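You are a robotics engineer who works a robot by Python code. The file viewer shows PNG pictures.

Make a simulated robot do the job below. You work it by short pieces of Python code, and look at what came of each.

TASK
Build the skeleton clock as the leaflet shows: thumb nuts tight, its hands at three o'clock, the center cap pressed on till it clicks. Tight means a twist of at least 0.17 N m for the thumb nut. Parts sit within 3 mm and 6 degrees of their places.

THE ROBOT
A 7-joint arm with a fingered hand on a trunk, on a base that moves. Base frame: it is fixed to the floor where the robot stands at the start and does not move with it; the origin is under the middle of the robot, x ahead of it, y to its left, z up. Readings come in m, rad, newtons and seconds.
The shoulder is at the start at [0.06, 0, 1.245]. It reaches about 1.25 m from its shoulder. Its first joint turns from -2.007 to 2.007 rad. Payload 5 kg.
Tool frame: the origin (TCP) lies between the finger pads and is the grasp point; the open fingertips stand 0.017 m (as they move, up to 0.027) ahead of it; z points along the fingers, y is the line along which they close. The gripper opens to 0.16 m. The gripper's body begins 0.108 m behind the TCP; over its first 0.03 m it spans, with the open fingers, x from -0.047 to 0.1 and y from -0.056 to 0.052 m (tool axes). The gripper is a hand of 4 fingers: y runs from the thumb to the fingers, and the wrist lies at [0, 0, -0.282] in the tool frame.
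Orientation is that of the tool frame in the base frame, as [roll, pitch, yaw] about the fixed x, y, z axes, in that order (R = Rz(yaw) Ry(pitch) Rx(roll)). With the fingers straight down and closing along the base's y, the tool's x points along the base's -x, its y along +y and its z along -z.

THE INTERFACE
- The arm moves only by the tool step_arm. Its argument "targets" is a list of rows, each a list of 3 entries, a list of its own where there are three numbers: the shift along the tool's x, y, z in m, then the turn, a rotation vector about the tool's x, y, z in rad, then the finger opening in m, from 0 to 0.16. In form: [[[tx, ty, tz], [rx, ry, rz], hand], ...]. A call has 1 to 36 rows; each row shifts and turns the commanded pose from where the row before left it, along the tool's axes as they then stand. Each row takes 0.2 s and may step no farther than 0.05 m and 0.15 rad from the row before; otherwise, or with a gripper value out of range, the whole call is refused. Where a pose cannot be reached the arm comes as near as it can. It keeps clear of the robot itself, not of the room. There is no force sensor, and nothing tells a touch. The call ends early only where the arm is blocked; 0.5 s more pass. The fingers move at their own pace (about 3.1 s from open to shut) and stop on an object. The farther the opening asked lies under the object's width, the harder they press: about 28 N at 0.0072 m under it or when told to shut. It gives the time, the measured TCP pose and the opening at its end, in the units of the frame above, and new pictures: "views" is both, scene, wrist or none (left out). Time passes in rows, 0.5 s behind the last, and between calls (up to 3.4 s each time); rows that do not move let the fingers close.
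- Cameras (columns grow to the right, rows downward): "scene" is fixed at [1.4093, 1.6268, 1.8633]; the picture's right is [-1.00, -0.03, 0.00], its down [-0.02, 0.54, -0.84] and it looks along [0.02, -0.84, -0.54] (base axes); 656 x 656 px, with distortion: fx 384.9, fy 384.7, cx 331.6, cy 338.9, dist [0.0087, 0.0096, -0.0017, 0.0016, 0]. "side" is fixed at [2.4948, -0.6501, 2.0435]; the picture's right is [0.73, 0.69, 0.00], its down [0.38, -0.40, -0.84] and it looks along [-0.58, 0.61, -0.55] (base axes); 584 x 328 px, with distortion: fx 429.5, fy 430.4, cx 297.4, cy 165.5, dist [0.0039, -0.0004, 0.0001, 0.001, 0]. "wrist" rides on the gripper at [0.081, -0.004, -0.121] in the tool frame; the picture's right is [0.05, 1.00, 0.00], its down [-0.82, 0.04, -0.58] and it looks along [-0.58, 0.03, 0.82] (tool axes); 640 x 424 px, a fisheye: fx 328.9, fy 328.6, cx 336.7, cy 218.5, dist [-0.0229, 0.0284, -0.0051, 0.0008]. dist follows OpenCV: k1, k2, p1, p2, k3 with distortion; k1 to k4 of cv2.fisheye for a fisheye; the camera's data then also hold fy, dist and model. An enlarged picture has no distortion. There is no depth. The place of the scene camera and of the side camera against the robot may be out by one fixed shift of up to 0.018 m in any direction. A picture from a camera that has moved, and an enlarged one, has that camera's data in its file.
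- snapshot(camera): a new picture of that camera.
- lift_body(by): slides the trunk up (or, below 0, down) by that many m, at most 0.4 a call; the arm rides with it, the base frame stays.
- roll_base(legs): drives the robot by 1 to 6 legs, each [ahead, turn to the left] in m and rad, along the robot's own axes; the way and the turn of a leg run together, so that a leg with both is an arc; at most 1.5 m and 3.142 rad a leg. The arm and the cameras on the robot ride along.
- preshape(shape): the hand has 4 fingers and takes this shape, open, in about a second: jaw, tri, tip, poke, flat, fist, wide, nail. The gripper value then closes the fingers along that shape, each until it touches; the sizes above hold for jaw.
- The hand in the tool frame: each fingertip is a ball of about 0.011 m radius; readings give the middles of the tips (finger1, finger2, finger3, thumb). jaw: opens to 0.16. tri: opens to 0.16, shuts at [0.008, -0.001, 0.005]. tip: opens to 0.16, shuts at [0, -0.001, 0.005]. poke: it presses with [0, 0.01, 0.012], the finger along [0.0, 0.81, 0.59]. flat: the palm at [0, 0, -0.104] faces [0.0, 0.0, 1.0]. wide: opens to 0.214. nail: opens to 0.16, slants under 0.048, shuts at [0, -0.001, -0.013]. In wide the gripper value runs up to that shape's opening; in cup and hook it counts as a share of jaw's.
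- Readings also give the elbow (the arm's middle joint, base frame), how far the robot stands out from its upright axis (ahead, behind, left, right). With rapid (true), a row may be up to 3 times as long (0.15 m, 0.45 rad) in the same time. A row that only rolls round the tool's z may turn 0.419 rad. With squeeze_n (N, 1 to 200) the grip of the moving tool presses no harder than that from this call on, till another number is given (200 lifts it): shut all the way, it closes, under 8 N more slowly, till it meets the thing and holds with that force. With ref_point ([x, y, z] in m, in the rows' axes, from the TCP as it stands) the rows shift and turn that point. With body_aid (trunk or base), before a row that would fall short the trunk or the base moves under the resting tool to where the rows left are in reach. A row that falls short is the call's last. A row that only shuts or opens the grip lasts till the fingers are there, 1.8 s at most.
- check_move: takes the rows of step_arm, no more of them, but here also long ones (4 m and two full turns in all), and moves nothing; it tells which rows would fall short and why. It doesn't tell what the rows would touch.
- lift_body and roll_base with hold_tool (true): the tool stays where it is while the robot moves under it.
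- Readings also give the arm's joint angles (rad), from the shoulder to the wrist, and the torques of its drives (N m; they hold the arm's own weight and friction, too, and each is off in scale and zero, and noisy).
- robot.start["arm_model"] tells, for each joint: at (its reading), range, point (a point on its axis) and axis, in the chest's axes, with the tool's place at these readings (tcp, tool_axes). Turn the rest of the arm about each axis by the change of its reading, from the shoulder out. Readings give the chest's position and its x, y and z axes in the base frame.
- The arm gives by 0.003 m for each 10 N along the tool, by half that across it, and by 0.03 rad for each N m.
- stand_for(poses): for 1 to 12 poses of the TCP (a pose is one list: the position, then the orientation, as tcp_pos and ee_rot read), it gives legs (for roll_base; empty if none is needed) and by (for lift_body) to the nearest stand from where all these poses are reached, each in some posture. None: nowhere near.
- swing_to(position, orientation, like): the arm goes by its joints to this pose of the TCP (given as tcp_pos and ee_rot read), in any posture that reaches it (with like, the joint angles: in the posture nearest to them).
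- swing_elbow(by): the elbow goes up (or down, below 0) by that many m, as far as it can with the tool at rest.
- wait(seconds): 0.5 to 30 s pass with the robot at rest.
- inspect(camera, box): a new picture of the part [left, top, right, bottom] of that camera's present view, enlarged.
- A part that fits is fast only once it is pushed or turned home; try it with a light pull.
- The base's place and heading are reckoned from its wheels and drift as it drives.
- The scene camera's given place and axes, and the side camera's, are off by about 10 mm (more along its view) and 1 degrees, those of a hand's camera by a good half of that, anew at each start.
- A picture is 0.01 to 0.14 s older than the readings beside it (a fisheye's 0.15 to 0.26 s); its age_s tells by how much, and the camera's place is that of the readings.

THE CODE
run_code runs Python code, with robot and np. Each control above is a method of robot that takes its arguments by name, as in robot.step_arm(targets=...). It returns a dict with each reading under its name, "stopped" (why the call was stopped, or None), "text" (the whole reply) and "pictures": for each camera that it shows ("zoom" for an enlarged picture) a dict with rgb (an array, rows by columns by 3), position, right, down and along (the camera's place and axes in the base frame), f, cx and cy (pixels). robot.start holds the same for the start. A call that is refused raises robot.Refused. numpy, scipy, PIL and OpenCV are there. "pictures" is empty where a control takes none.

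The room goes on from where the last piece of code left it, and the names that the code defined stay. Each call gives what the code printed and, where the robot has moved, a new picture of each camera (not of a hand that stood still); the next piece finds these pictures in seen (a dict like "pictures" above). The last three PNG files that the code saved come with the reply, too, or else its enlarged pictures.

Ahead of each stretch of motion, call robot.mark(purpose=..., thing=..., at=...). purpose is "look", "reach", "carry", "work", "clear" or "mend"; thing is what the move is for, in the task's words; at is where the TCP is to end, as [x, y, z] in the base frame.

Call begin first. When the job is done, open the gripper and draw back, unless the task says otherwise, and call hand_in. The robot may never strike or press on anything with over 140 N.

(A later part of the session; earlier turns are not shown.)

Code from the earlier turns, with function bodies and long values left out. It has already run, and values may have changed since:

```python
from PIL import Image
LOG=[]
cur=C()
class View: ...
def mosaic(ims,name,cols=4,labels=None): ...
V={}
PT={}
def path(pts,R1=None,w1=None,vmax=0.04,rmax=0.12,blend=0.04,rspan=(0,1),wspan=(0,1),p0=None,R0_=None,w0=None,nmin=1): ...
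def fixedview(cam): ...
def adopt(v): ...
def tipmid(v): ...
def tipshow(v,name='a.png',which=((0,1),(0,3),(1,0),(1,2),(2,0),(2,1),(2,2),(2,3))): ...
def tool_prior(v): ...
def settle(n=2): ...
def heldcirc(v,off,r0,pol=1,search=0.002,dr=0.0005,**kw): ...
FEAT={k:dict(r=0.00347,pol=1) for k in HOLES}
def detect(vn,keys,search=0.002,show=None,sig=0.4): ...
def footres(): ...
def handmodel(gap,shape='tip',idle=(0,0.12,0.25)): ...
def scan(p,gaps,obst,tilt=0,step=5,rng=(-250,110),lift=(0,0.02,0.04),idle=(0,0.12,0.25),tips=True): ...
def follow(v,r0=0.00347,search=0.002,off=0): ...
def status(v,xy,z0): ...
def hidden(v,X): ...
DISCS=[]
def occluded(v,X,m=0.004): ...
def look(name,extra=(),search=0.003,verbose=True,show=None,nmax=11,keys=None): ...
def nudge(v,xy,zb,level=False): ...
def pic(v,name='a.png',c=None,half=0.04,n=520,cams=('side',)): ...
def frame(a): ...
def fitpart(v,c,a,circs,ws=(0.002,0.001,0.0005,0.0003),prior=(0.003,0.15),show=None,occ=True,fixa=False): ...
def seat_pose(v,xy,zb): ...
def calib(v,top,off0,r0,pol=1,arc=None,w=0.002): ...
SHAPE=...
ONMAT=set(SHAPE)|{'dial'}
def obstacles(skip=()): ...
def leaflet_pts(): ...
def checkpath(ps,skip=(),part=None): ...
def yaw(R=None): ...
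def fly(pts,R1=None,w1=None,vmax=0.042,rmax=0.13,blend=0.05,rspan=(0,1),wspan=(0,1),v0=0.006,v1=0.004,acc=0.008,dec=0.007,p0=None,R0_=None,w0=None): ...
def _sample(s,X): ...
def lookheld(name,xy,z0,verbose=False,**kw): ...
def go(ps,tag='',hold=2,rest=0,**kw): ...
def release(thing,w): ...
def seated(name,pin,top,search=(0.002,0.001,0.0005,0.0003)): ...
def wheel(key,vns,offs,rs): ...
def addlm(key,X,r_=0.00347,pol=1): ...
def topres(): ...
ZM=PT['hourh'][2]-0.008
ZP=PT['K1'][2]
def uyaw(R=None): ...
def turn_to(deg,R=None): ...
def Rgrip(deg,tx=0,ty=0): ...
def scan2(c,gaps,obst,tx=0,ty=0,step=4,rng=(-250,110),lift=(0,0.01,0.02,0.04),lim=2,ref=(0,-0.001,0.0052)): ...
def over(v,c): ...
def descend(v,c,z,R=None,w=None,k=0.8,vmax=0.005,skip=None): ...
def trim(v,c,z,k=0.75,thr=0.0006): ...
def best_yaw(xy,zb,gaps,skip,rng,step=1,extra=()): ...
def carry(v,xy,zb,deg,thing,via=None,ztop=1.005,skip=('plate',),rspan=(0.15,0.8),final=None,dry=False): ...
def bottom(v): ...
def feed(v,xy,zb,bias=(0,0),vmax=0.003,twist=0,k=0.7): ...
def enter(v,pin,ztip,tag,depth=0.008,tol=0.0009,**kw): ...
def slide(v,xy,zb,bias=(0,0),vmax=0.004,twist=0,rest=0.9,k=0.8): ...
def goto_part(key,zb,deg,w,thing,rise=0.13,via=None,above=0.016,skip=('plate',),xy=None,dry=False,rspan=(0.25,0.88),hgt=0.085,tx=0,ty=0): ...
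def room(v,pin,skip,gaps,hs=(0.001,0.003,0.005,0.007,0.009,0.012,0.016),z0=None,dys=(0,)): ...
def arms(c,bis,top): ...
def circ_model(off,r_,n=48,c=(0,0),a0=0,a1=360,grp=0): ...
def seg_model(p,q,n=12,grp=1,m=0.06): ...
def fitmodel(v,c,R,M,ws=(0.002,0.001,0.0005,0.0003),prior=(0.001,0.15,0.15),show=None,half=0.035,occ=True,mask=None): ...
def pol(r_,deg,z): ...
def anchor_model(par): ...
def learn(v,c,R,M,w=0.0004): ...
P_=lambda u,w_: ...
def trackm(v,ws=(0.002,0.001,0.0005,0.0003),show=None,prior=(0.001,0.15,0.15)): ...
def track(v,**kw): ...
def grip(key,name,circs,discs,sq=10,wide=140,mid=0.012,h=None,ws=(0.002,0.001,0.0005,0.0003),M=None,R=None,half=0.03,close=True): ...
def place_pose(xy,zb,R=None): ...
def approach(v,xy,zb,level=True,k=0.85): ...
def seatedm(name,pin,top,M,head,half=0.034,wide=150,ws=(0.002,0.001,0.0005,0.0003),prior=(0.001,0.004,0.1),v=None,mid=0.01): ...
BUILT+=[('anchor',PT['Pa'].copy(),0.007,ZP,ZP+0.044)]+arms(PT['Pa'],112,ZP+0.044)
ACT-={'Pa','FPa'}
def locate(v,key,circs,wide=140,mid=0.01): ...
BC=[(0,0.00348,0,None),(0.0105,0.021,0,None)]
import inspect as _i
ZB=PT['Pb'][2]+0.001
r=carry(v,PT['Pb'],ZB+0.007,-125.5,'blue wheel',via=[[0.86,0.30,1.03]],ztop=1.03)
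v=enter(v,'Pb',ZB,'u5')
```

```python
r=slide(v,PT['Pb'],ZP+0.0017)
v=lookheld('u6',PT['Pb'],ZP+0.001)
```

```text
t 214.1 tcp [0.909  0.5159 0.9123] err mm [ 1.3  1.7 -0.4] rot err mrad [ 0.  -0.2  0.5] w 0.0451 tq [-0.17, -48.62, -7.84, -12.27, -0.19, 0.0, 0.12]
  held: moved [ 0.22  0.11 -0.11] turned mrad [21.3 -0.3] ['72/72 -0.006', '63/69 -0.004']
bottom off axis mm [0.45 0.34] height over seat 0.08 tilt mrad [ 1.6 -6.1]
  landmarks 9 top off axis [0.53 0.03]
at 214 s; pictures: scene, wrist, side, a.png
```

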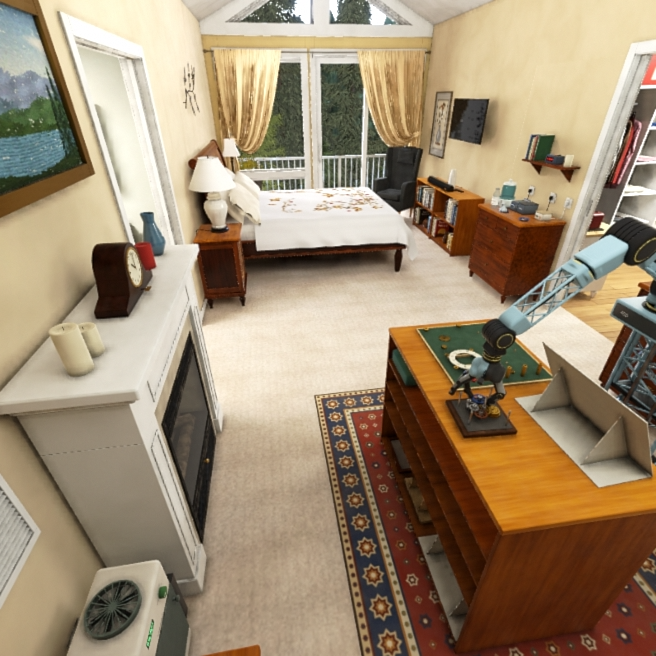

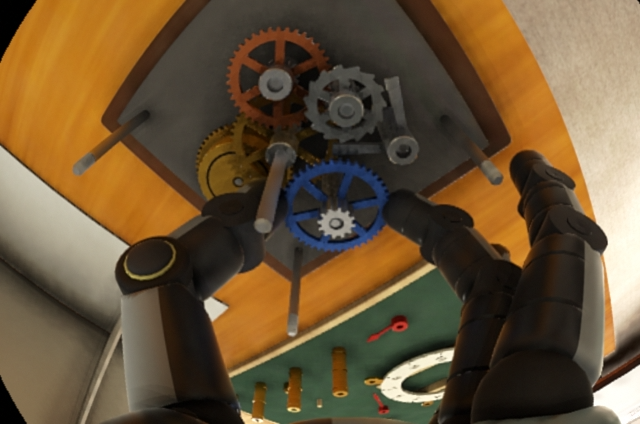

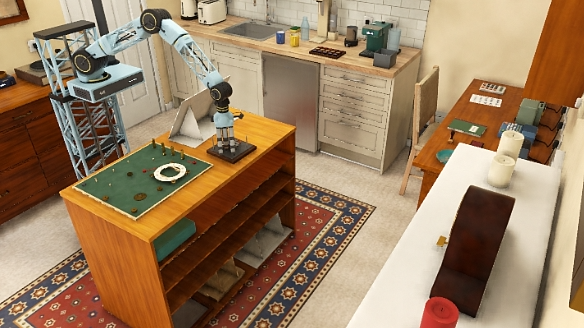

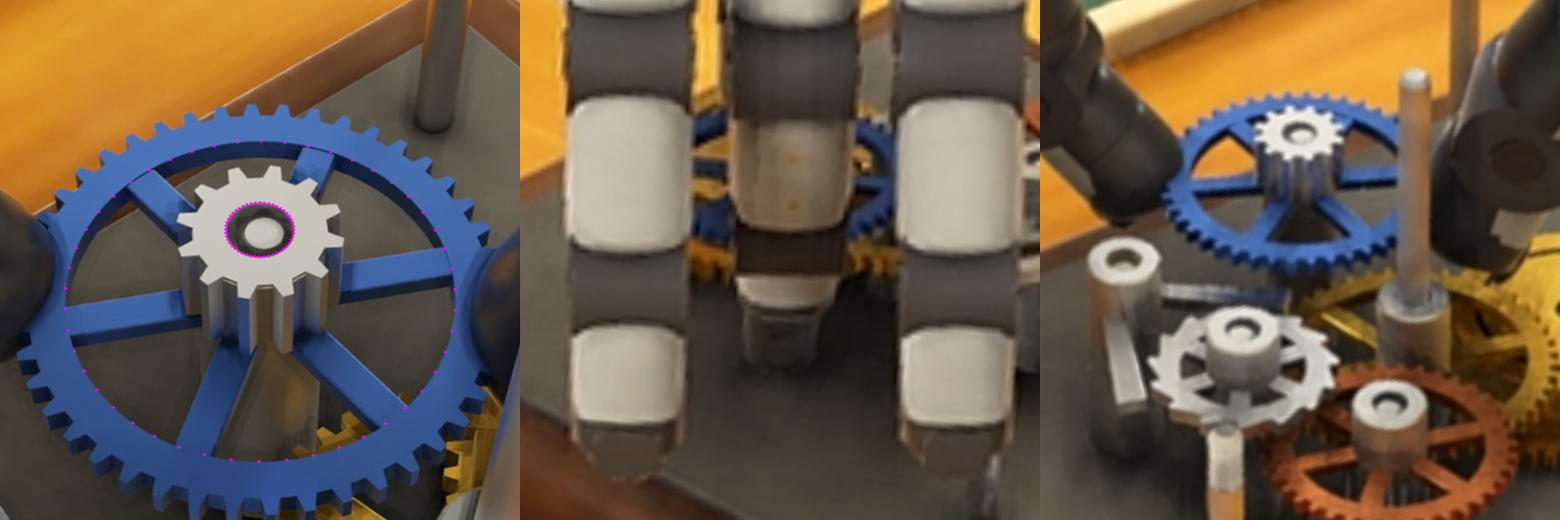

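```python
release('blue wheel',0.057)
v,c=seated('u7','Pb',ZP+0.052)
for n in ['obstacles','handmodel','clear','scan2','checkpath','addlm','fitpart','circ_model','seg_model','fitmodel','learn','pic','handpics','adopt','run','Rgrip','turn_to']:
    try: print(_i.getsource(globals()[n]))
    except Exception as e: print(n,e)
print('BUILT',BUILT);print('SHAPE',SHAPE);print('ACT',ACT);print('ONMAT',ONMAT);print('DISCS',DISCS);print('BC',BC)
```

```text
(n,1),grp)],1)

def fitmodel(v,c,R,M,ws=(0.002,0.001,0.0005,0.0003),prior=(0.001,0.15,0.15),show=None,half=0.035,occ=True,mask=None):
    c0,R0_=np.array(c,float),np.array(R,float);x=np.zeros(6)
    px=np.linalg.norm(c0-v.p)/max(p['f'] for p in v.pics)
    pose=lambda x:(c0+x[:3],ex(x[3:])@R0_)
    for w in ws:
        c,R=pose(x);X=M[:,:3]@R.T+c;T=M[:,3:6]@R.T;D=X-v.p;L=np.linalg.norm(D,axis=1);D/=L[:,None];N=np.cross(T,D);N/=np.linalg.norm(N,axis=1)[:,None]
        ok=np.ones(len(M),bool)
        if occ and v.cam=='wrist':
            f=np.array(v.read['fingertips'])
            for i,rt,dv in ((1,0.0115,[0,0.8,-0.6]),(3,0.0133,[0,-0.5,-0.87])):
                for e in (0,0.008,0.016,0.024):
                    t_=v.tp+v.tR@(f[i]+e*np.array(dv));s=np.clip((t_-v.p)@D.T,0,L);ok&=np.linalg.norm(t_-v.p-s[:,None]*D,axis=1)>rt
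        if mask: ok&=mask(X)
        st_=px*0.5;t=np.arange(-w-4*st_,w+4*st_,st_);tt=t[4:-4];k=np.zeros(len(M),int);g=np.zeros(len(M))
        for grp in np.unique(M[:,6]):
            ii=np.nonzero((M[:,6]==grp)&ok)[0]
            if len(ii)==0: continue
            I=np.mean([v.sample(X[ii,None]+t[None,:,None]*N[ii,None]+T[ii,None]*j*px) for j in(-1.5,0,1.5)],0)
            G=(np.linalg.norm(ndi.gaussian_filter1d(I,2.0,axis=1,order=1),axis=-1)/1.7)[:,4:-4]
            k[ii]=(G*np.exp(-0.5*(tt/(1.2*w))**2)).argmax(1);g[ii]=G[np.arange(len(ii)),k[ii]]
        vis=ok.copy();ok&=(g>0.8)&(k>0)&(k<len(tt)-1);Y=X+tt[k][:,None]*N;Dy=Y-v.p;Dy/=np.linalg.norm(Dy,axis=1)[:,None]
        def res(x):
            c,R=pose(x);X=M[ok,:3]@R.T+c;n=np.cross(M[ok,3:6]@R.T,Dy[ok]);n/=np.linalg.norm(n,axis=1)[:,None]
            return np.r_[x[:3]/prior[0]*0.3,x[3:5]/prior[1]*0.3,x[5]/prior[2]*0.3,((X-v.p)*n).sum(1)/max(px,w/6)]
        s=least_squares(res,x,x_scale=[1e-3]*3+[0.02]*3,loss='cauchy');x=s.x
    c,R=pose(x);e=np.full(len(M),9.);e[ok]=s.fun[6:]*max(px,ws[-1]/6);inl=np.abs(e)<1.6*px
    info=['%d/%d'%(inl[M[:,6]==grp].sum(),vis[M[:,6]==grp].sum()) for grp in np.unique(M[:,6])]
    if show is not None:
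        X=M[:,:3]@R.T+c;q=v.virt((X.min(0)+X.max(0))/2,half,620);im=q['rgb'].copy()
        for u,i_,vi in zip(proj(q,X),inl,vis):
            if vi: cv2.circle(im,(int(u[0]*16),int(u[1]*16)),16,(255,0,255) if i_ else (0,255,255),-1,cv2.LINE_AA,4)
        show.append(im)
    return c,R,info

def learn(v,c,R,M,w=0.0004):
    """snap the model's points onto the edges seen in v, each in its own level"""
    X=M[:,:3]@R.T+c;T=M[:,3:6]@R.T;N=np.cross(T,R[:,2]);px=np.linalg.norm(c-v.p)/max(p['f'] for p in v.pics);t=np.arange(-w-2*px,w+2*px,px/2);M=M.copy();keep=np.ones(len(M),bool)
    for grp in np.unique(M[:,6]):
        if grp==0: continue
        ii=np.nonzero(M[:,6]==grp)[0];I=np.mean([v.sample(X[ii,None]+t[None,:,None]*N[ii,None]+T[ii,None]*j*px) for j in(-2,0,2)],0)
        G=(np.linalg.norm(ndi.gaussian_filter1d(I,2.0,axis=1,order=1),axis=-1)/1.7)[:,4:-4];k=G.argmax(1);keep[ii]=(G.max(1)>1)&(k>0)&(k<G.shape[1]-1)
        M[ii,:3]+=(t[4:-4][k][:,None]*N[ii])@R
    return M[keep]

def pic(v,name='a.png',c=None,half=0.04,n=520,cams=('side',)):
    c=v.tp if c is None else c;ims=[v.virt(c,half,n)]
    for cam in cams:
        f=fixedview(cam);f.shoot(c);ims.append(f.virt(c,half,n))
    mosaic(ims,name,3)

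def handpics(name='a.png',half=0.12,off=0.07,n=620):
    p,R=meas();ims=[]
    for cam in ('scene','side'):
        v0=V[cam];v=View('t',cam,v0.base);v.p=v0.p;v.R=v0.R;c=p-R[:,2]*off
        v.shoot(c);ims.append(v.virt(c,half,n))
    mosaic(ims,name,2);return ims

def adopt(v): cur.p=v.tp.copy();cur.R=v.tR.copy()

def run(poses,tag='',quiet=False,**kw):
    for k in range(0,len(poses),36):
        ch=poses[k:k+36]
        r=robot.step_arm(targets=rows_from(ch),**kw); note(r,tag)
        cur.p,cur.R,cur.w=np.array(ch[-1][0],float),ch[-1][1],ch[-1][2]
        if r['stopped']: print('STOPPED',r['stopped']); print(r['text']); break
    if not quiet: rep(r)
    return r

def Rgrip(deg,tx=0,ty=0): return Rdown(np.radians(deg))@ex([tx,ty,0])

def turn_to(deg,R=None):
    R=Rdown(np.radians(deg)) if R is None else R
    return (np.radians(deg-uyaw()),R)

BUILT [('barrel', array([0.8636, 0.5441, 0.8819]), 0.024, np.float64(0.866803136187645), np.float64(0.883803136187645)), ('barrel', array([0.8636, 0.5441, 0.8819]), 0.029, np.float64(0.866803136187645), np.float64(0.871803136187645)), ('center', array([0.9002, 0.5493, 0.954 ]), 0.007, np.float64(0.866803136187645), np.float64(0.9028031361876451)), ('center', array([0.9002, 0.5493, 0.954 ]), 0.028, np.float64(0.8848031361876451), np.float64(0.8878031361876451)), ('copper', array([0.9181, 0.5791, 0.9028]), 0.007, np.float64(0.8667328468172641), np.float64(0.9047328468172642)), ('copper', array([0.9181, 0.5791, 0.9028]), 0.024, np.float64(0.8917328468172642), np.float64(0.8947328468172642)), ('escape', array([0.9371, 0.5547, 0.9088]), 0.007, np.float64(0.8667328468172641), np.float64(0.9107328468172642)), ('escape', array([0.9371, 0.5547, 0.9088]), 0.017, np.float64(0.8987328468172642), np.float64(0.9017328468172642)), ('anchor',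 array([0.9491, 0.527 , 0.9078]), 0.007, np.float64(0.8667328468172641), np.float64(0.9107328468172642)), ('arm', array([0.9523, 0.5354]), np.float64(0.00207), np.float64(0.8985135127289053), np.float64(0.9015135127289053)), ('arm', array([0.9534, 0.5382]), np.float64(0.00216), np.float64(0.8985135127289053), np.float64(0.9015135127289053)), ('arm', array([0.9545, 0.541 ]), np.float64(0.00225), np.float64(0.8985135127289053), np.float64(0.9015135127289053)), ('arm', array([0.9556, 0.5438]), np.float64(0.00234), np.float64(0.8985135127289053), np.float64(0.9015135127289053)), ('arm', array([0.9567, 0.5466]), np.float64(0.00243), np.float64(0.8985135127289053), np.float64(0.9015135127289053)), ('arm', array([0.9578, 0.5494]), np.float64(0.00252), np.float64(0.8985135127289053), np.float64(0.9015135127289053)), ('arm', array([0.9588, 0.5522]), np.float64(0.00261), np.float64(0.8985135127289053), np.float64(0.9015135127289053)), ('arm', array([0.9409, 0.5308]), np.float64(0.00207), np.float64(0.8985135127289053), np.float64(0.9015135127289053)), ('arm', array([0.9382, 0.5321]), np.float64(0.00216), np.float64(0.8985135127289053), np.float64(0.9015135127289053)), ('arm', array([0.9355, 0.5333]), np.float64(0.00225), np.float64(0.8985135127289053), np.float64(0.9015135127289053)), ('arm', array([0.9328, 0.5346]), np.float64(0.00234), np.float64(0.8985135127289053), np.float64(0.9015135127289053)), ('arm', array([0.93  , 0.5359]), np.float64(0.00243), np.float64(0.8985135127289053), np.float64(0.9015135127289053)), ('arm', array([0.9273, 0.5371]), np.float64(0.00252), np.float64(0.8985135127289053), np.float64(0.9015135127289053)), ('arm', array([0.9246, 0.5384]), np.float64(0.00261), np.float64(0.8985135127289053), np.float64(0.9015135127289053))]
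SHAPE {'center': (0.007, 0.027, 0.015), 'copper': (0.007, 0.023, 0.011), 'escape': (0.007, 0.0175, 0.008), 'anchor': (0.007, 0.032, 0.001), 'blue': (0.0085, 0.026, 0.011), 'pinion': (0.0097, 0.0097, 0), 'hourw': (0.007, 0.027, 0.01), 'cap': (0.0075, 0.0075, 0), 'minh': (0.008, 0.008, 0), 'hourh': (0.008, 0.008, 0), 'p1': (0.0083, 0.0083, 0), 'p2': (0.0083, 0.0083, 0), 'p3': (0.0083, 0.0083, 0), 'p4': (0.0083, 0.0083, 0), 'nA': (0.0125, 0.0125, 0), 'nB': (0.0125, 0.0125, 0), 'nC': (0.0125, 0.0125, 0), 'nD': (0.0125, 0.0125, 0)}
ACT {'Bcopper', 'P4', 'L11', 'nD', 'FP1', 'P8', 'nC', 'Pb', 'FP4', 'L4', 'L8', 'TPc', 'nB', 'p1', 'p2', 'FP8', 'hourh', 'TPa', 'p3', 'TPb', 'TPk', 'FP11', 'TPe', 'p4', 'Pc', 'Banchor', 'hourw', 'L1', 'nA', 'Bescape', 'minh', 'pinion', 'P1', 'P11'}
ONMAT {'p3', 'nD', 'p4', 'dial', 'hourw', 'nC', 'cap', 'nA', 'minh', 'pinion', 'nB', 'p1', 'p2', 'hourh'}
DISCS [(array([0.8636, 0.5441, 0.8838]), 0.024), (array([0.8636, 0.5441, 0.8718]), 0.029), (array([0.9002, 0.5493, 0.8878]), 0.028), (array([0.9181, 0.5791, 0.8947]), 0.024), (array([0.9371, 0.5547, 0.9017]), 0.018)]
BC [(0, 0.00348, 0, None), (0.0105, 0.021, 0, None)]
at 216 s; pictures: scene, wrist, side, a.png
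```

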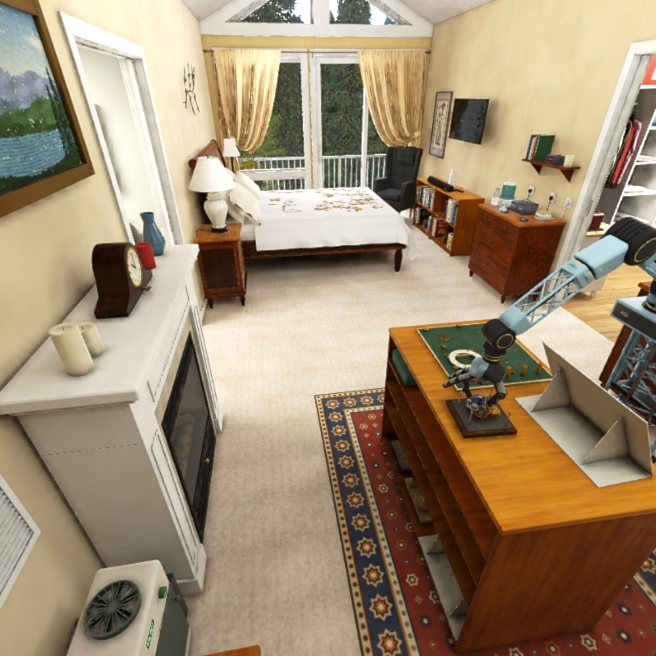

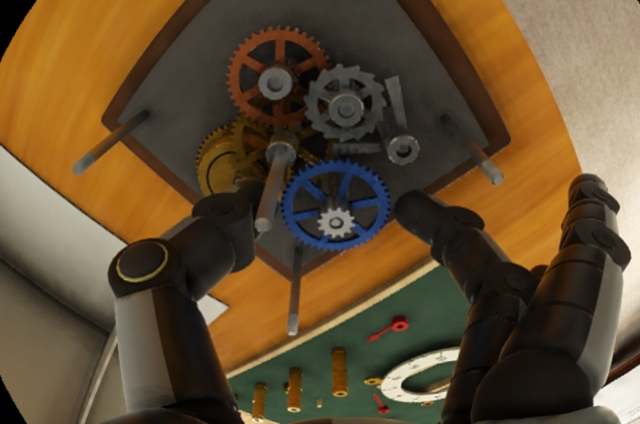

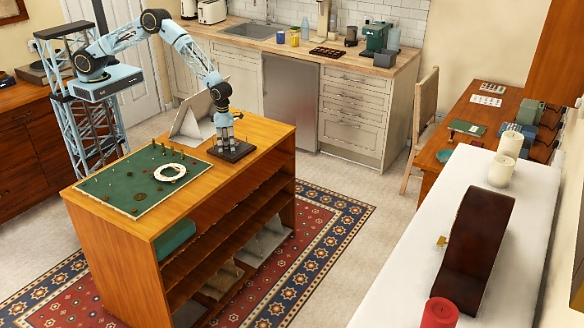

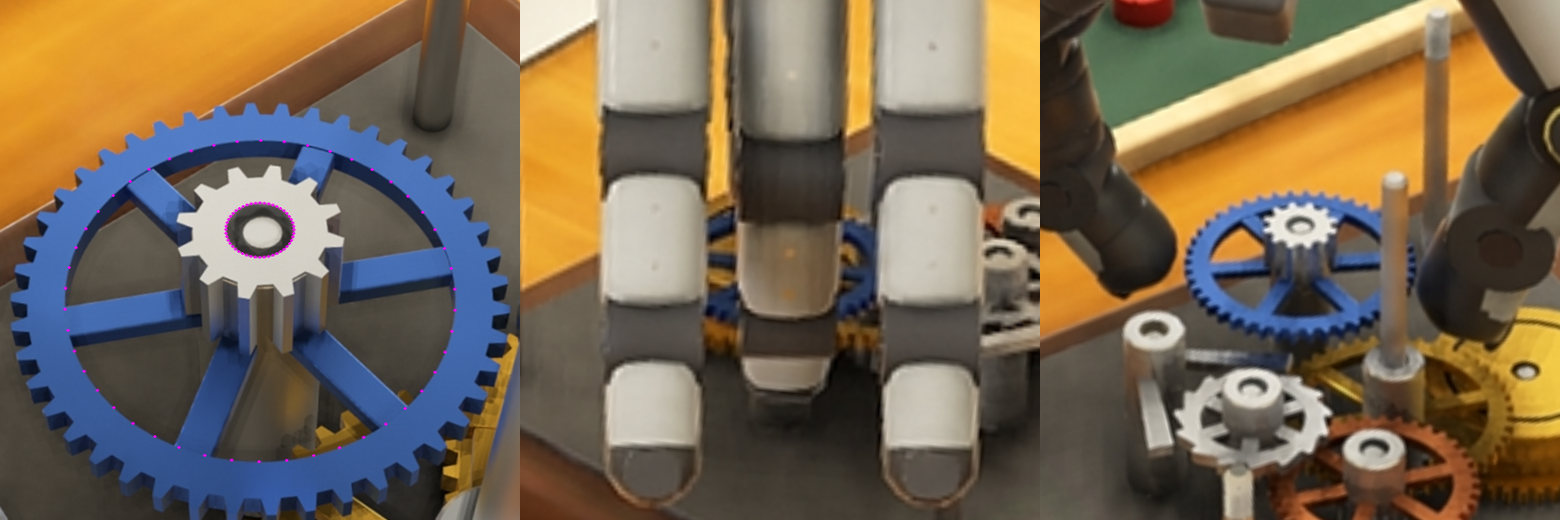

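```python
print('blue top',np.round((c-PT['Pb'])*1e3,2),(c[2]-ZP)*1e3)
cblue=c.copy()
print(FEAT['Bcopper'],FEAT['pinion'],FEAT['TPb'])
```

```text
blue top [0.41 0.21 1.99] 52.018514862108844
{'r': 0.00347, 'pol': 0} {'r': 0.00347, 'pol': 1} {'r': 0.002, 'pol': 0}
at 216 s; pictures: none, as the robot has not moved
```

View /workdir/runs/start0/page.png

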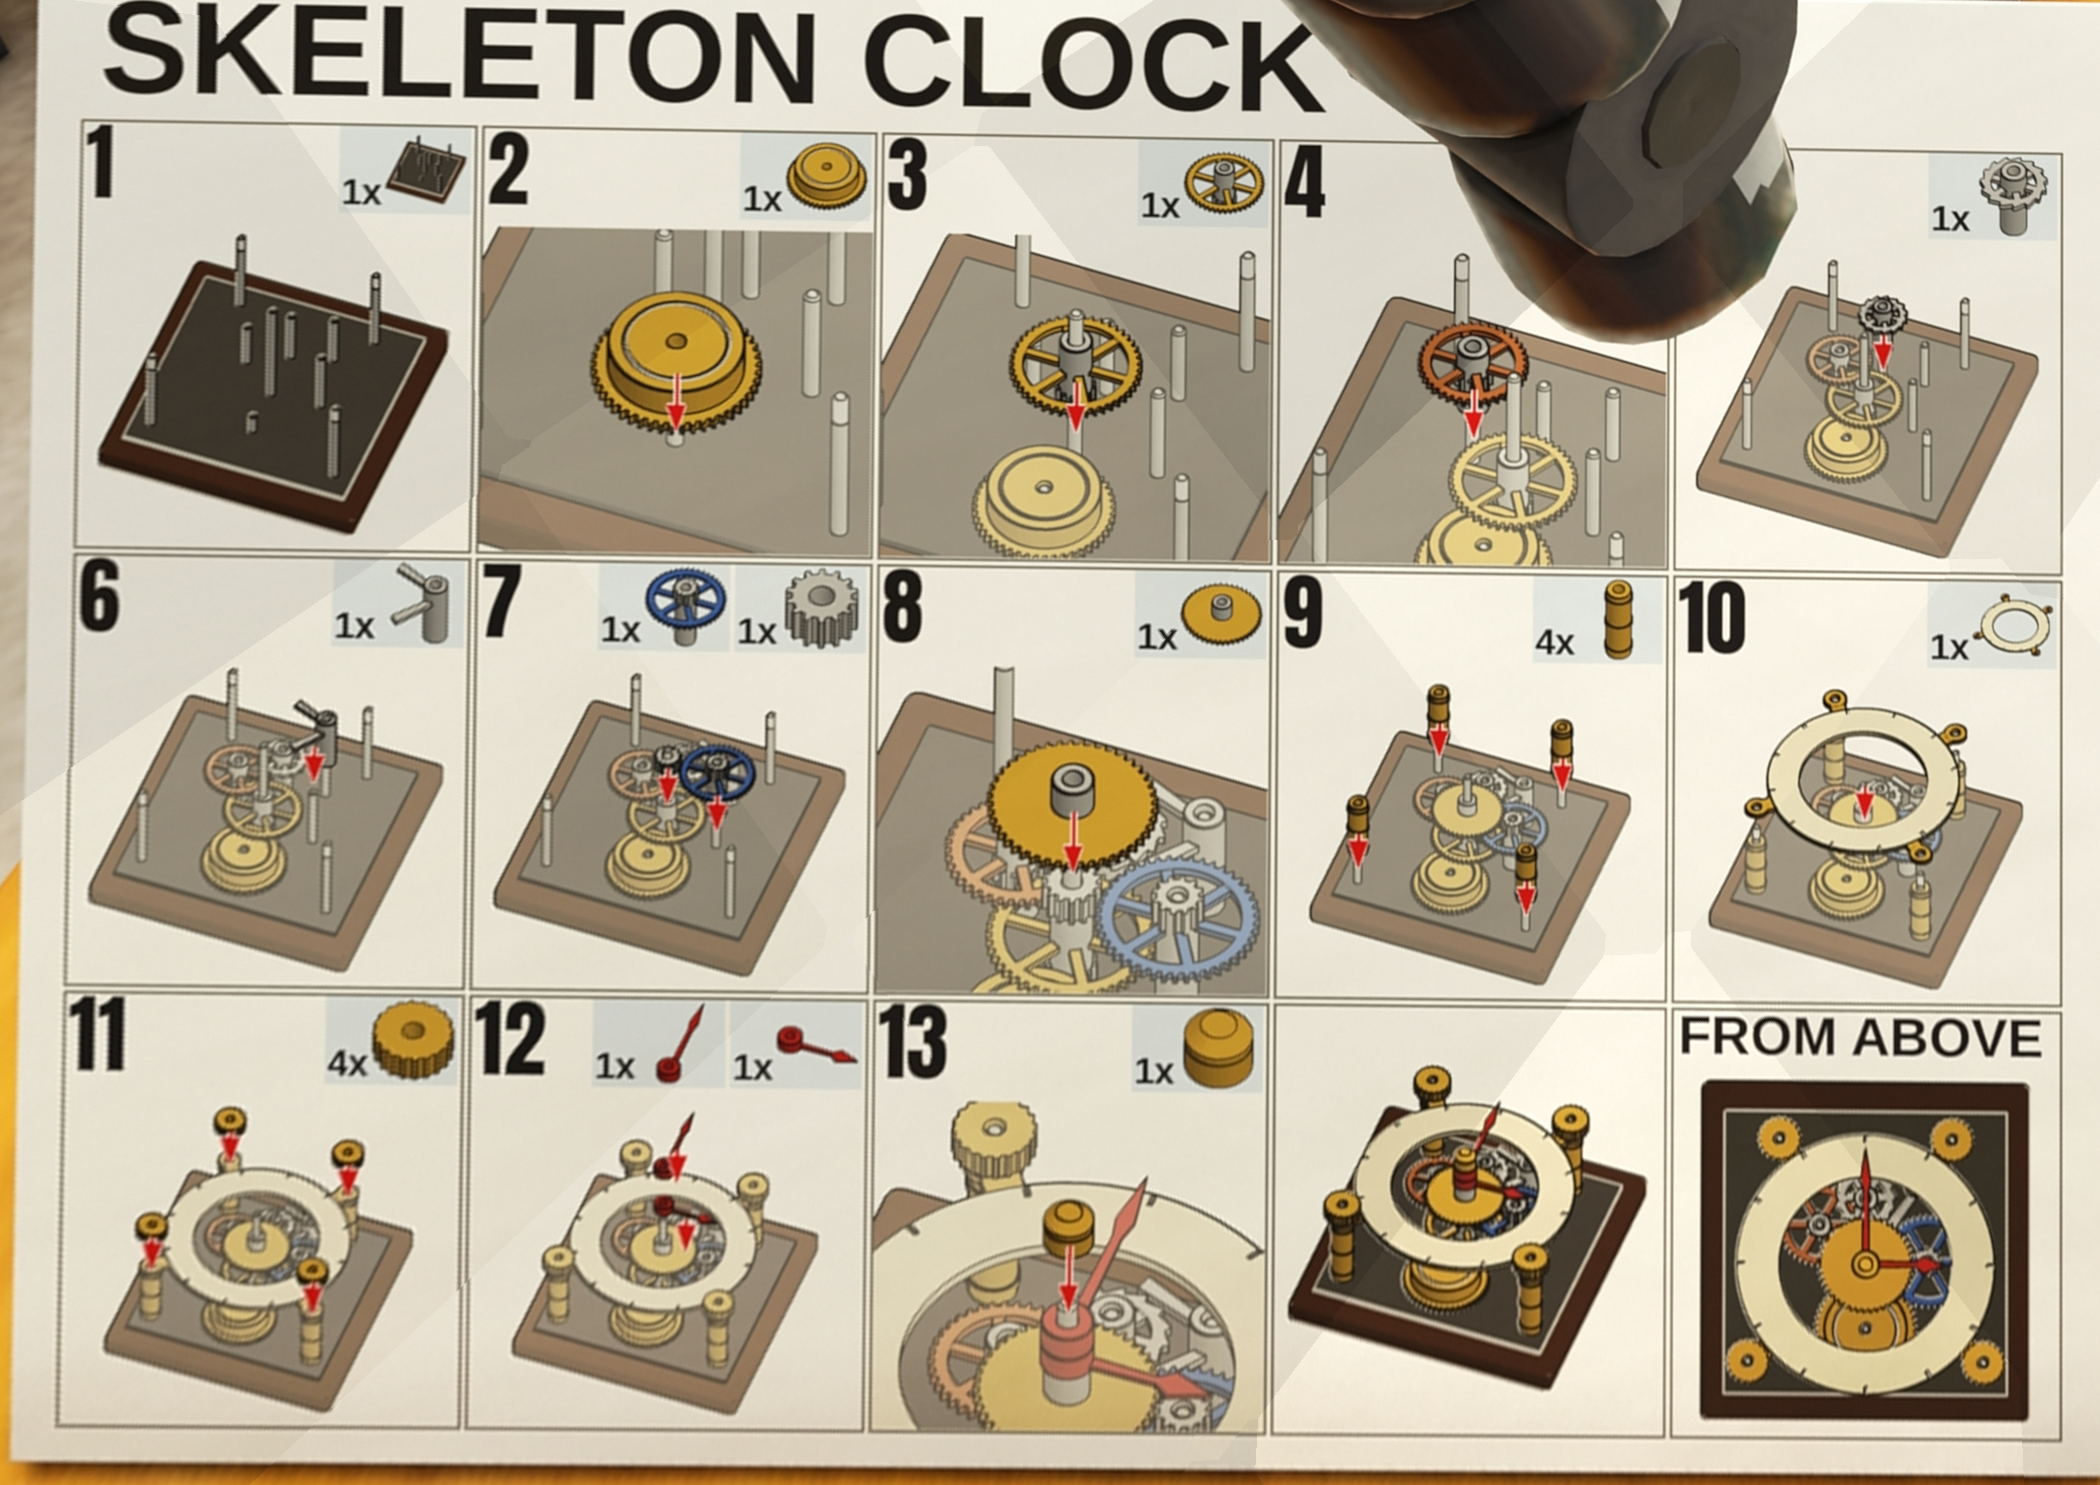

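```python
BUILT+=[('blue',PT['Pb'],0.0085,ZP,ZP+0.052),('blue',PT['Pb'],0.027,ZP+0.0385,ZP+0.0415)]
DISCS.append((np.r_[PT['Pb'][:2],ZP+0.0415],0.027))
ACT.discard('Pb');addlm('Bblue',cblue,0.00348,0)
print(list(V.keys()))
ims=[]
for n_ in V:
    v_=V[n_]
    if v_.cam=='wrist' and 'pinion' in getattr(v_,'obs',{}):
        d=np.linalg.norm(v_.p-PT['pinion']);print(n_,round(d,3),round(np.degrees(np.arcsin((v_.p[2]-PT['pinion'][2])/d))))
for cam in ('side','scene'):
    f=fixedview(cam)
    for k in ('pinion','hourw','nB'):
        f.shoot(PT[k]);ims.append(f.virt(PT[k]-[0,0,0.005],0.035,520))
mosaic(ims,'a.png',3)
```

```text
['scene', 'side', 'w0', 'w1', 'w2', 'w3', 'w4', 'w5b', 'w7', 'w8', 'b0', 'b1', 'b3', 'b6', 'b7', 'c0', 'c1', 'c3', 'c6', 'c8', 'c9', 'c12', 'k0', 'k1', 'k2', 'k3', 'k4', 'k5', 'k6', 'k7', 'k8', 'k9a0', 'k9f', 'k10', 'k11', 'e0', 'e1', 'e2', 'e3', 'e4', 'e5a0', 'e5a1', 'e5f', 'e6', 'e7', 'a0', 'a1', 'a2', 'a3', 'a4', 'a5a0', 'a5f', 'a6', 'a7', 'u0', 'u1', 'u2', 'u3', 'u4', 'u5a0', 'u5a1', 'u5f', 'u6', 'u7']
w0 0.423 74
w1 0.538 77
w4 0.282 45
w7 0.26 39
k4 0.266 41
k5 0.25 36
k6 0.25 36
k7 0.254 37
a1 0.215 50
u0 0.29 38
u1 0.282 35
u2 0.283 35
u3 0.291 37
at 216 s; pictures: a.png
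```

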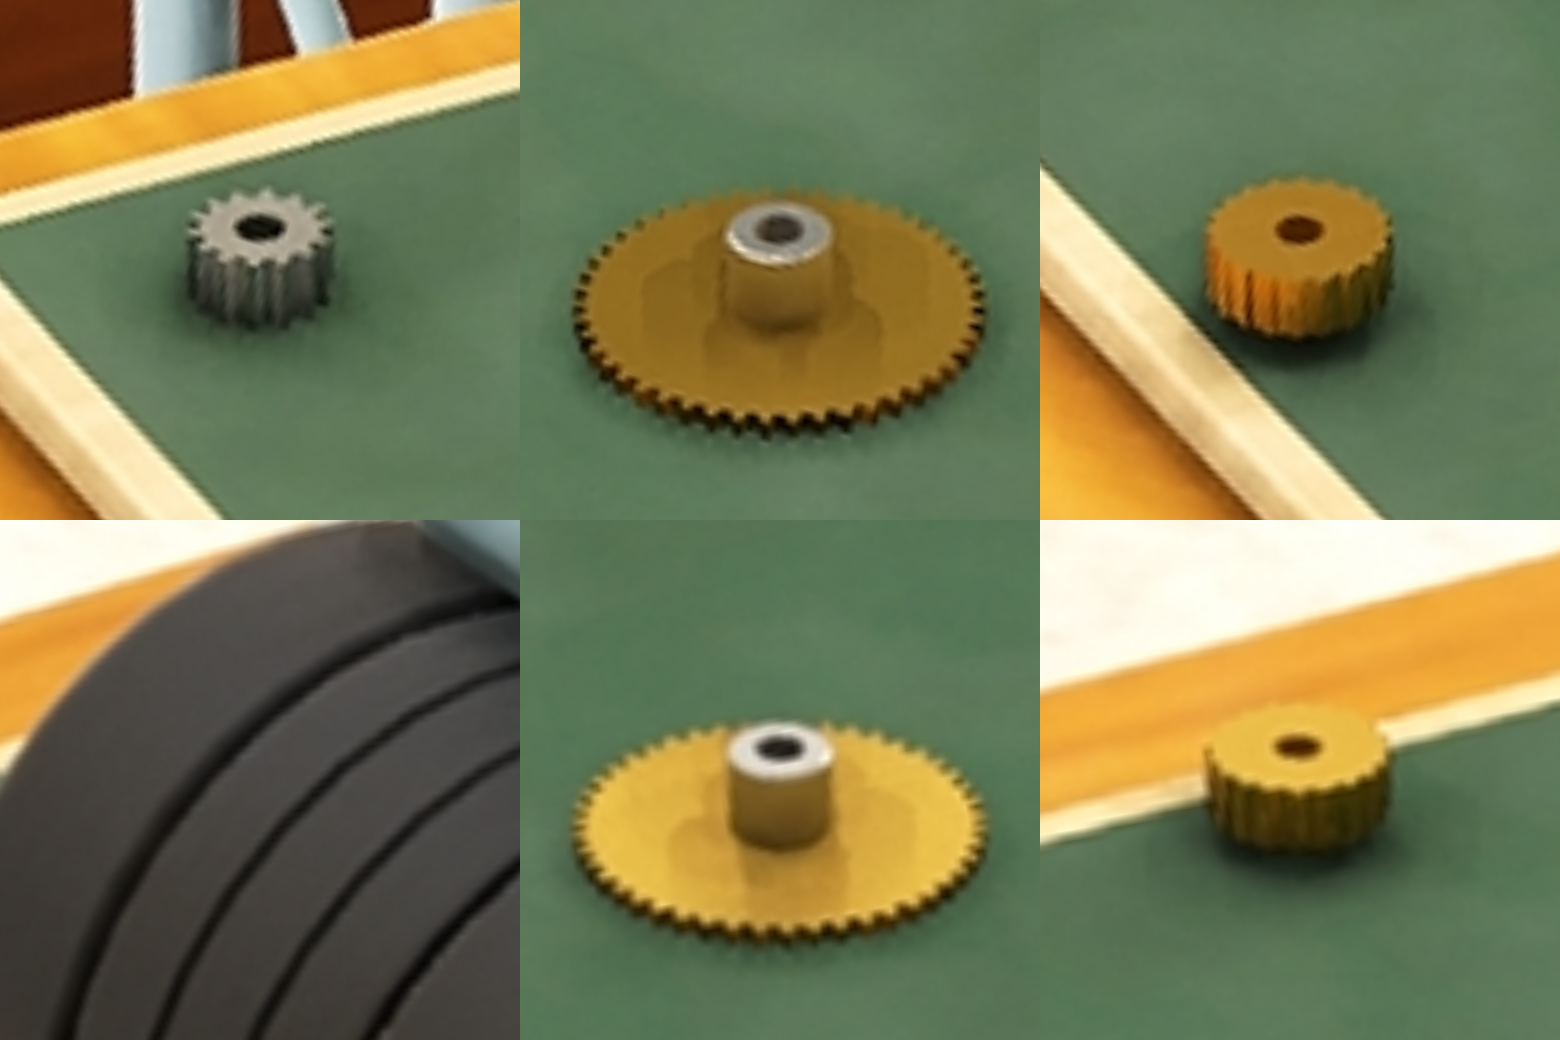

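```python
for i,(tag,r_) in enumerate(LOG):
    try:
        if 5<i<95: 
            f=np.array(r_['fingertips'])
            print(i,tag,round(r_['time'],1) if 'time' in r_ else '',np.round(np.array(r_['tcp_pos'])*1e3,1)[2],round([r_[k] for k in r_ if 'open' in k][0]*1e3,1),np.round(f[1,1:]*1e3,1),np.round(f[3,1:]*1e3,1)) if tag!='wait' else None
    except Exception as e: print(i,tag,e,list(r_.keys()));break
import os;print(os.listdir('.'))
```

```text
7 down list index out of range ['stopped', 'text', 'time_s', 'tcp_pos', 'ee_rot', 'width', 'shape', 'fingertips', 'joint angles', 'joint torques', 'elbow', "joints allow a turn about the tool's z of", 'trunk travel left (down, up)', 'robot x, y, heading', 'stands out', 'chest position', 'chest axes', 'pictures']
['now.json', '.link', 'f3.png', 'pfin.png', '.new', 'a.png', '.mark', 'c.png', 'f2.png', '.shown', 'page.png', 'printed.txt', 'p1213.png', 'p89.png', 'pics', 'f1.png', 'p510.png', 'w1.png', 'p67.png', 'b.png']
at 216 s; pictures: none, as the robot has not moved
```

```python
for i,(tag,r_) in enumerate(LOG):
    if 5<i<90:
        f=np.array(r_['fingertips'])
        if tag!='wait' or 1: print(i,tag[:6],r_['shape'],round(r_['time_s'],1),np.round(np.array(r_['tcp_pos'])*1e3,1)[2],round(r_['width']*1e3,1),np.round(f[1,1:]*1e3,1),np.round(f[3,1:]*1e3,1))
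```

```text
6 wait nail 15.3 864.1 56.8 [38. -5.] [-41.3  -7.2]
7 down nail 16.1 859.8 56.9 [38. -5.] [-41.3  -7.2]
8 close nail 18.0 860.4 37.5 [ 27.3 -12.4] [-34.  -13.7]
9 releas nail 20.7 899.7 54.0 [37.8 -7.1] [-39.3  -9. ]
10 presha tip 21.6 899.9 159.1 [89.6  7.2] [-90.5   5.1]
11 narrow tip 24.8 899.9 59.7 [40.9  7.6] [-42.3   4.1]
12 down tip 25.9 872.5 56.0 [37.7  6. ] [-40.4   3.4]
13 close tip 27.8 872.4 41.6 [29.7  6.4] [-34.4   4.2]
14 lift tip 29.2 916.5 41.6 [29.7  6.4] [-34.4   4.2]
15 wait tip 30.2 916.7 41.6 [29.7  6.4] [-34.4   4.2]
16 wait tip 32.2 916.7 41.6 [29.7  6.4] [-34.4   4.2]
17 carry tip 35.7 997.0 41.4 [29.7  6.4] [-34.4   4.2]
18 carry tip 37.1 994.5 41.4 [29.7  6.4] [-34.4   4.2]
19 down tip 38.4 908.5 41.4 [29.7  6.4] [-34.4   4.2]
20 wait tip 39.9 908.4 41.4 [29.7  6.4] [-34.4   4.2]
21 align tip 40.9 903.7 41.4 [29.7  6.4] [-34.4   4.2]
22 enter tip 42.0 898.1 41.4 [29.7  6.4] [-34.4   4.2]
23 seat tip 43.3 889.0 41.3 [29.7  6.4] [-34.4   4.2]
24 seat tip 43.8 888.7 41.3 [29.7  6.4] [-34.4   4.2]
25 open tip 45.7 885.7 56.3 [38.7  6.9] [-40.4   4.5]
26 to cen tip 51.1 902.7 26.5 [24.7  5.6] [-28.    5.9]
27 down tip 52.4 891.0 23.4 [22.8  5.7] [-24.5   4.3]
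28 close tip 54.3 890.9 9.0 [14.8  6.5] [-17.8   4. ]
29 carry tip 59.3 1001.6 9.0 [14.8  6.5] [-17.8   4. ]
30 align tip 61.0 993.2 9.0 [14.8  6.5] [-17.8   4. ]
31 wait tip 61.6 993.2 9.0 [14.8  6.5] [-17.8   4. ]
32 wait tip 62.6 993.2 9.0 [14.8  6.5] [-17.8   4. ]
33 wait tip 63.6 993.2 9.0 [14.8  6.5] [-17.8   4. ]
34 feed tip 64.6 984.9 9.0 [14.8  6.5] [-17.8   4. ]
35 wait tip 65.6 985.2 9.0 [14.8  6.5] [-17.8   4. ]
36 slide tip 67.7 962.8 9.9 [14.3  5.8] [-17.8   4. ]
37 wait tip 68.5 962.7 9.9 [14.3  5.8] [-17.8   4. ]
38 slide tip 70.8 935.1 9.9 [14.3  5.8] [-17.8   4. ]
39 wait tip 71.6 935.1 9.9 [14.3  5.8] [-17.8   4. ]
40 slide tip 73.8 910.4 8.5 [14.3  5.8] [-17.8   4. ]
41 wait tip 74.6 910.5 8.5 [14.3  5.8] [-17.8   4. ]
42 slide tip 75.4 907.6 8.1 [14.3  5.8] [-17.8   4. ]
43 wait tip 76.2 907.6 8.1 [14.3  5.8] [-17.8   4. ]
44 open tip 77.9 906.4 24.5 [21.3  7.8] [-24.3   3.1]
45 wait tip 78.4 906.5 24.1 [21.3  7.8] [-24.3   3.1]
46 to cop tip 85.0 909.3 26.6 [24.3  7.3] [-27.2   3.9]
47 wait tip 86.3 909.8 26.6 [24.3  7.3] [-27.2   3.9]
48 down tip 87.3 897.3 23.5 [21.5  6.1] [-24.4   3.5]
49 wait tip 88.5 897.2 24.4 [21.5  6.1] [-24.4   3.5]
50 trim tip 88.8 896.4 24.5 [21.5  6.1] [-24.4   3.5]
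51 wait tip 89.4 896.4 24.5 [21.5  6.1] [-24.4   3.5]
52 close tip 91.3 896.8 9.8 [11.7  5.8] [-17.2   2.7]
53 lift tip 92.4 907.9 2.9 [7.8 5. ] [-13.9   3.2]
54 wait tip 93.2 907.9 0.1 [6.3 7.1] [-11.9   4.2]
55 open tip 95.5 908.8 47.6 [35.1  5.4] [-37.4   4.3]
56 wait tip 97.0 908.9 58.8 [40.   5.8] [-42.1   3.7]
57 down tip 98.7 881.9 55.7 [38.9  6.1] [-40.5   3.6]
58 wait tip 99.9 882.1 55.7 [38.9  6.1] [-40.5   3.6]
59 close tip 101.4 881.9 40.5 [29.6  6.2] [-33.3   3.4]
60 wait tip 102.0 882.0 39.7 [29.6  6.2] [-33.3   3.4]
61 lift tip 102.8 887.3 39.7 [29.6  6.2] [-33.3   3.4]
62 wait tip 104.3 887.2 39.7 [29.6  6.2] [-33.3   3.4]
63 carry tip 110.1 940.0 39.1 [29.6  6.2] [-31.9   4.2]
64 wait tip 111.5 939.8 39.1 [29.6  6.2] [-31.9   4.2]
65 align tip 112.3 934.2 39.1 [29.6  6.2] [-31.9   4.2]
66 wait tip 113.7 934.4 39.6 [29.6  6.2] [-31.9   4.2]
67 feed tip 115.0 924.5 39.6 [29.6  6.2] [-31.9   4.2]
68 wait tip 116.0 924.8 39.6 [29.6  6.2] [-31.9   4.2]
69 slide tip 117.9 901.2 39.6 [29.6  6.2] [-31.9   4.2]
70 wait tip 118.8 901.1 39.6 [29.6  6.2] [-31.9   4.2]
71 open tip 120.3 901.2 49.7 [36.1  7.1] [-38.1   3.5]
72 wait tip 120.8 901.2 49.8 [36.1  7.1] [-38.1   3.5]
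73 to esc tip 125.3 901.7 48.2 [35.   7.1] [-36.8   4. ]
74 wait tip 126.6 901.6 48.2 [35.   7.1] [-36.8   4. ]
75 down tip 127.7 890.0 43.8 [32.3  6.9] [-35.2   4. ]
76 wait tip 128.9 890.0 43.8 [32.3  6.9] [-35.2   4. ]
77 trim tip 129.2 889.5 43.8 [32.3  6.9] [-35.2   4. ]
78 wait tip 129.9 889.5 43.8 [32.3  6.9] [-35.2   4. ]
79 close tip 131.4 889.4 27.6 [24.2  6. ] [-27.3   4.2]
80 wait tip 132.0 889.5 27.2 [24.3  7.4] [-27.3   4.2]
81 lift tip 132.7 893.0 27.1 [24.3  7.4] [-27.3   4.2]
82 wait tip 133.7 892.8 27.1 [24.3  7.4] [-27.3   4.2]
83 carry tip 138.2 952.9 27.0 [24.3  7.4] [-27.3   4.2]
84 wait tip 139.6 953.1 27.0 [24.3  7.4] [-27.3   4.2]
85 align tip 140.5 948.6 27.0 [24.3  7.4] [-27.3   4.2]
86 wait tip 141.9 948.3 27.0 [24.3  7.4] [-27.3   4.2]
87 align tip 142.5 948.9 27.0 [24.3  7.4] [-27.3   4.2]
88 wait tip 143.9 949.0 27.0 [24.3  7.4] [-27.3   4.2]
89 feed tip 145.1 940.2 27.0 [24.3  7.4] [-27.3   4.2]
at 216 s; pictures: none, as the robot has not moved
```

View /workdir/runs/start0/f3.png

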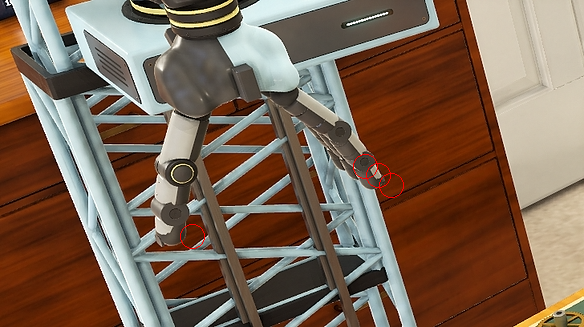

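```python
print(os.getcwd(),len(os.listdir('pics')),sorted(os.listdir('pics'))[:30])
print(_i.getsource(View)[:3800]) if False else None
for n_ in ('b0','b1','b3','w8'):
    v_=V[n_];print(n_,v_.read['shape'],v_.read['width'],v_.read['fingertips'],len(v_.pics),[round(p['f']) for p in v_.pics])
ims=[]
for n_ in ('b0','b1'):
    v_=V[n_];f=np.array(v_.read['fingertips'])@v_.tR.T+v_.tp
    for k in (3,1): ims.append(v_.virt(f[k],0.025,600))
mosaic(ims,'a.png',2)
```

```text
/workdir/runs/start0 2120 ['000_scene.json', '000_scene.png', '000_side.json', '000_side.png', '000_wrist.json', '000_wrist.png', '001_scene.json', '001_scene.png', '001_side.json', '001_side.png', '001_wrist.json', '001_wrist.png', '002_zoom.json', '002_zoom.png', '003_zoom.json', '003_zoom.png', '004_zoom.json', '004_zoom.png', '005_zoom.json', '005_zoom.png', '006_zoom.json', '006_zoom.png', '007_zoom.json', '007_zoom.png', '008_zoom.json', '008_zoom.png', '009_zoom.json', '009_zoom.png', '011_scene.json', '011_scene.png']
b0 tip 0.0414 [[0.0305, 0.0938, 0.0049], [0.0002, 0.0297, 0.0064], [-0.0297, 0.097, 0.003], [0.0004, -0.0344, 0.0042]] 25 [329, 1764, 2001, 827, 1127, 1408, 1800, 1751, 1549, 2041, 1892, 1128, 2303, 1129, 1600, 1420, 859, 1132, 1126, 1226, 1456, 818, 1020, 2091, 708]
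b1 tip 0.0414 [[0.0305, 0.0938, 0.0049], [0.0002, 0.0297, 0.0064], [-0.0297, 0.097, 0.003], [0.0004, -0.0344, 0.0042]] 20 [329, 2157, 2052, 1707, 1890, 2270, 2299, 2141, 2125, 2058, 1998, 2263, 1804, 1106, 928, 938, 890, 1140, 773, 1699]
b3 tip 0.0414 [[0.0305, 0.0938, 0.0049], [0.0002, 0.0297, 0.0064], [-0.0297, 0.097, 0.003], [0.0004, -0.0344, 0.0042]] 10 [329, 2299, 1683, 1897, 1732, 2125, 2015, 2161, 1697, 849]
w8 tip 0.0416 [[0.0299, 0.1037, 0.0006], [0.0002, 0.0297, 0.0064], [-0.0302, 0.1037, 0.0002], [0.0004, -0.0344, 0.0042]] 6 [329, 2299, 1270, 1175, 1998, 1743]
at 216 s; pictures: a.png
```

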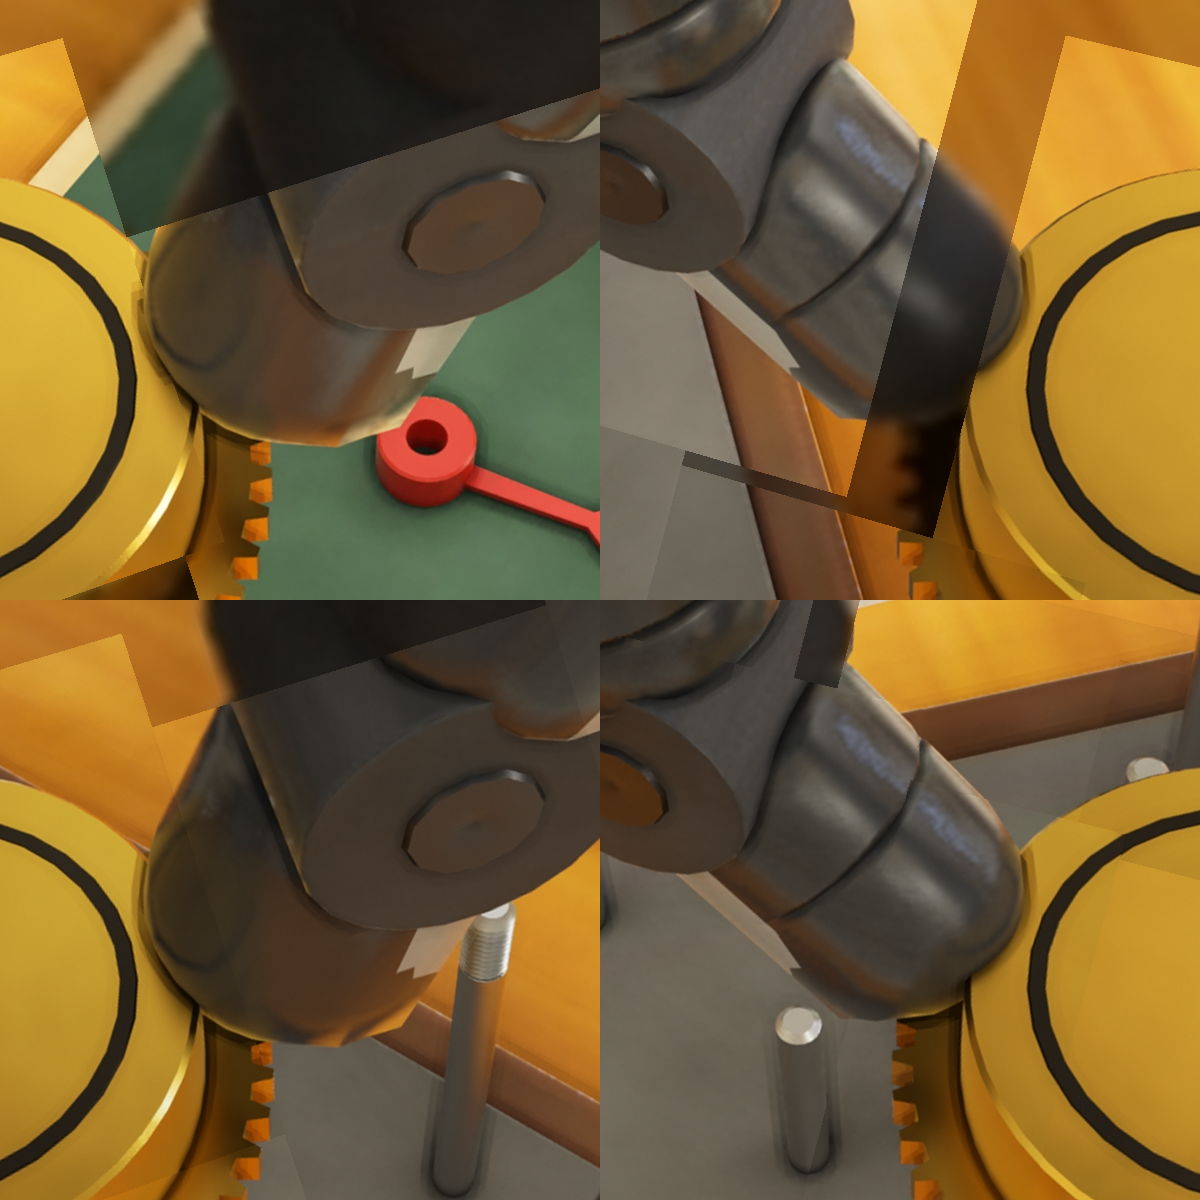

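```python
fs=sorted([f for f in os.listdir('pics') if f.endswith('wrist.png')],key=lambda s:int(s.split('_')[0]))
fs=sorted([f for f in os.listdir('pics') if f.endswith('.png')],key=lambda s:int(s.split('_')[0]))
sel=[f for f in fs if 120<=int(f.split('_')[0])<=160]
print(sel)
ims=[np.array(Image.open('pics/'+f).convert('RGB').resize((300,200))) for f in sel]
mosaic(ims,'a.png',7,labels=sel)
```

```text
['120_scene.png', '120_side.png', '120_wrist.png', '121_zoom.png', '122_zoom.png', '123_zoom.png', '125_wrist.png', '126_zoom.png', '127_zoom.png', '128_zoom.png', '129_zoom.png', '130_zoom.png', '131_zoom.png', '132_zoom.png', '133_zoom.png', '134_zoom.png', '135_zoom.png', '136_wrist.png', '136_side.png', '136_scene.png', '137_wrist.png', '138_zoom.png', '139_zoom.png', '140_zoom.png', '141_zoom.png', '142_zoom.png', '144_wrist.png', '145_zoom.png', '146_zoom.png', '147_zoom.png', '148_zoom.png', '149_zoom.png', '150_side.png', '150_scene.png', '150_wrist.png', '151_zoom.png', '152_zoom.png', '153_zoom.png', '154_zoom.png', '155_zoom.png', '158_wrist.png', '159_zoom.png', '160_zoom.png']
at 216 s; pictures: none, as the robot has not moved
```

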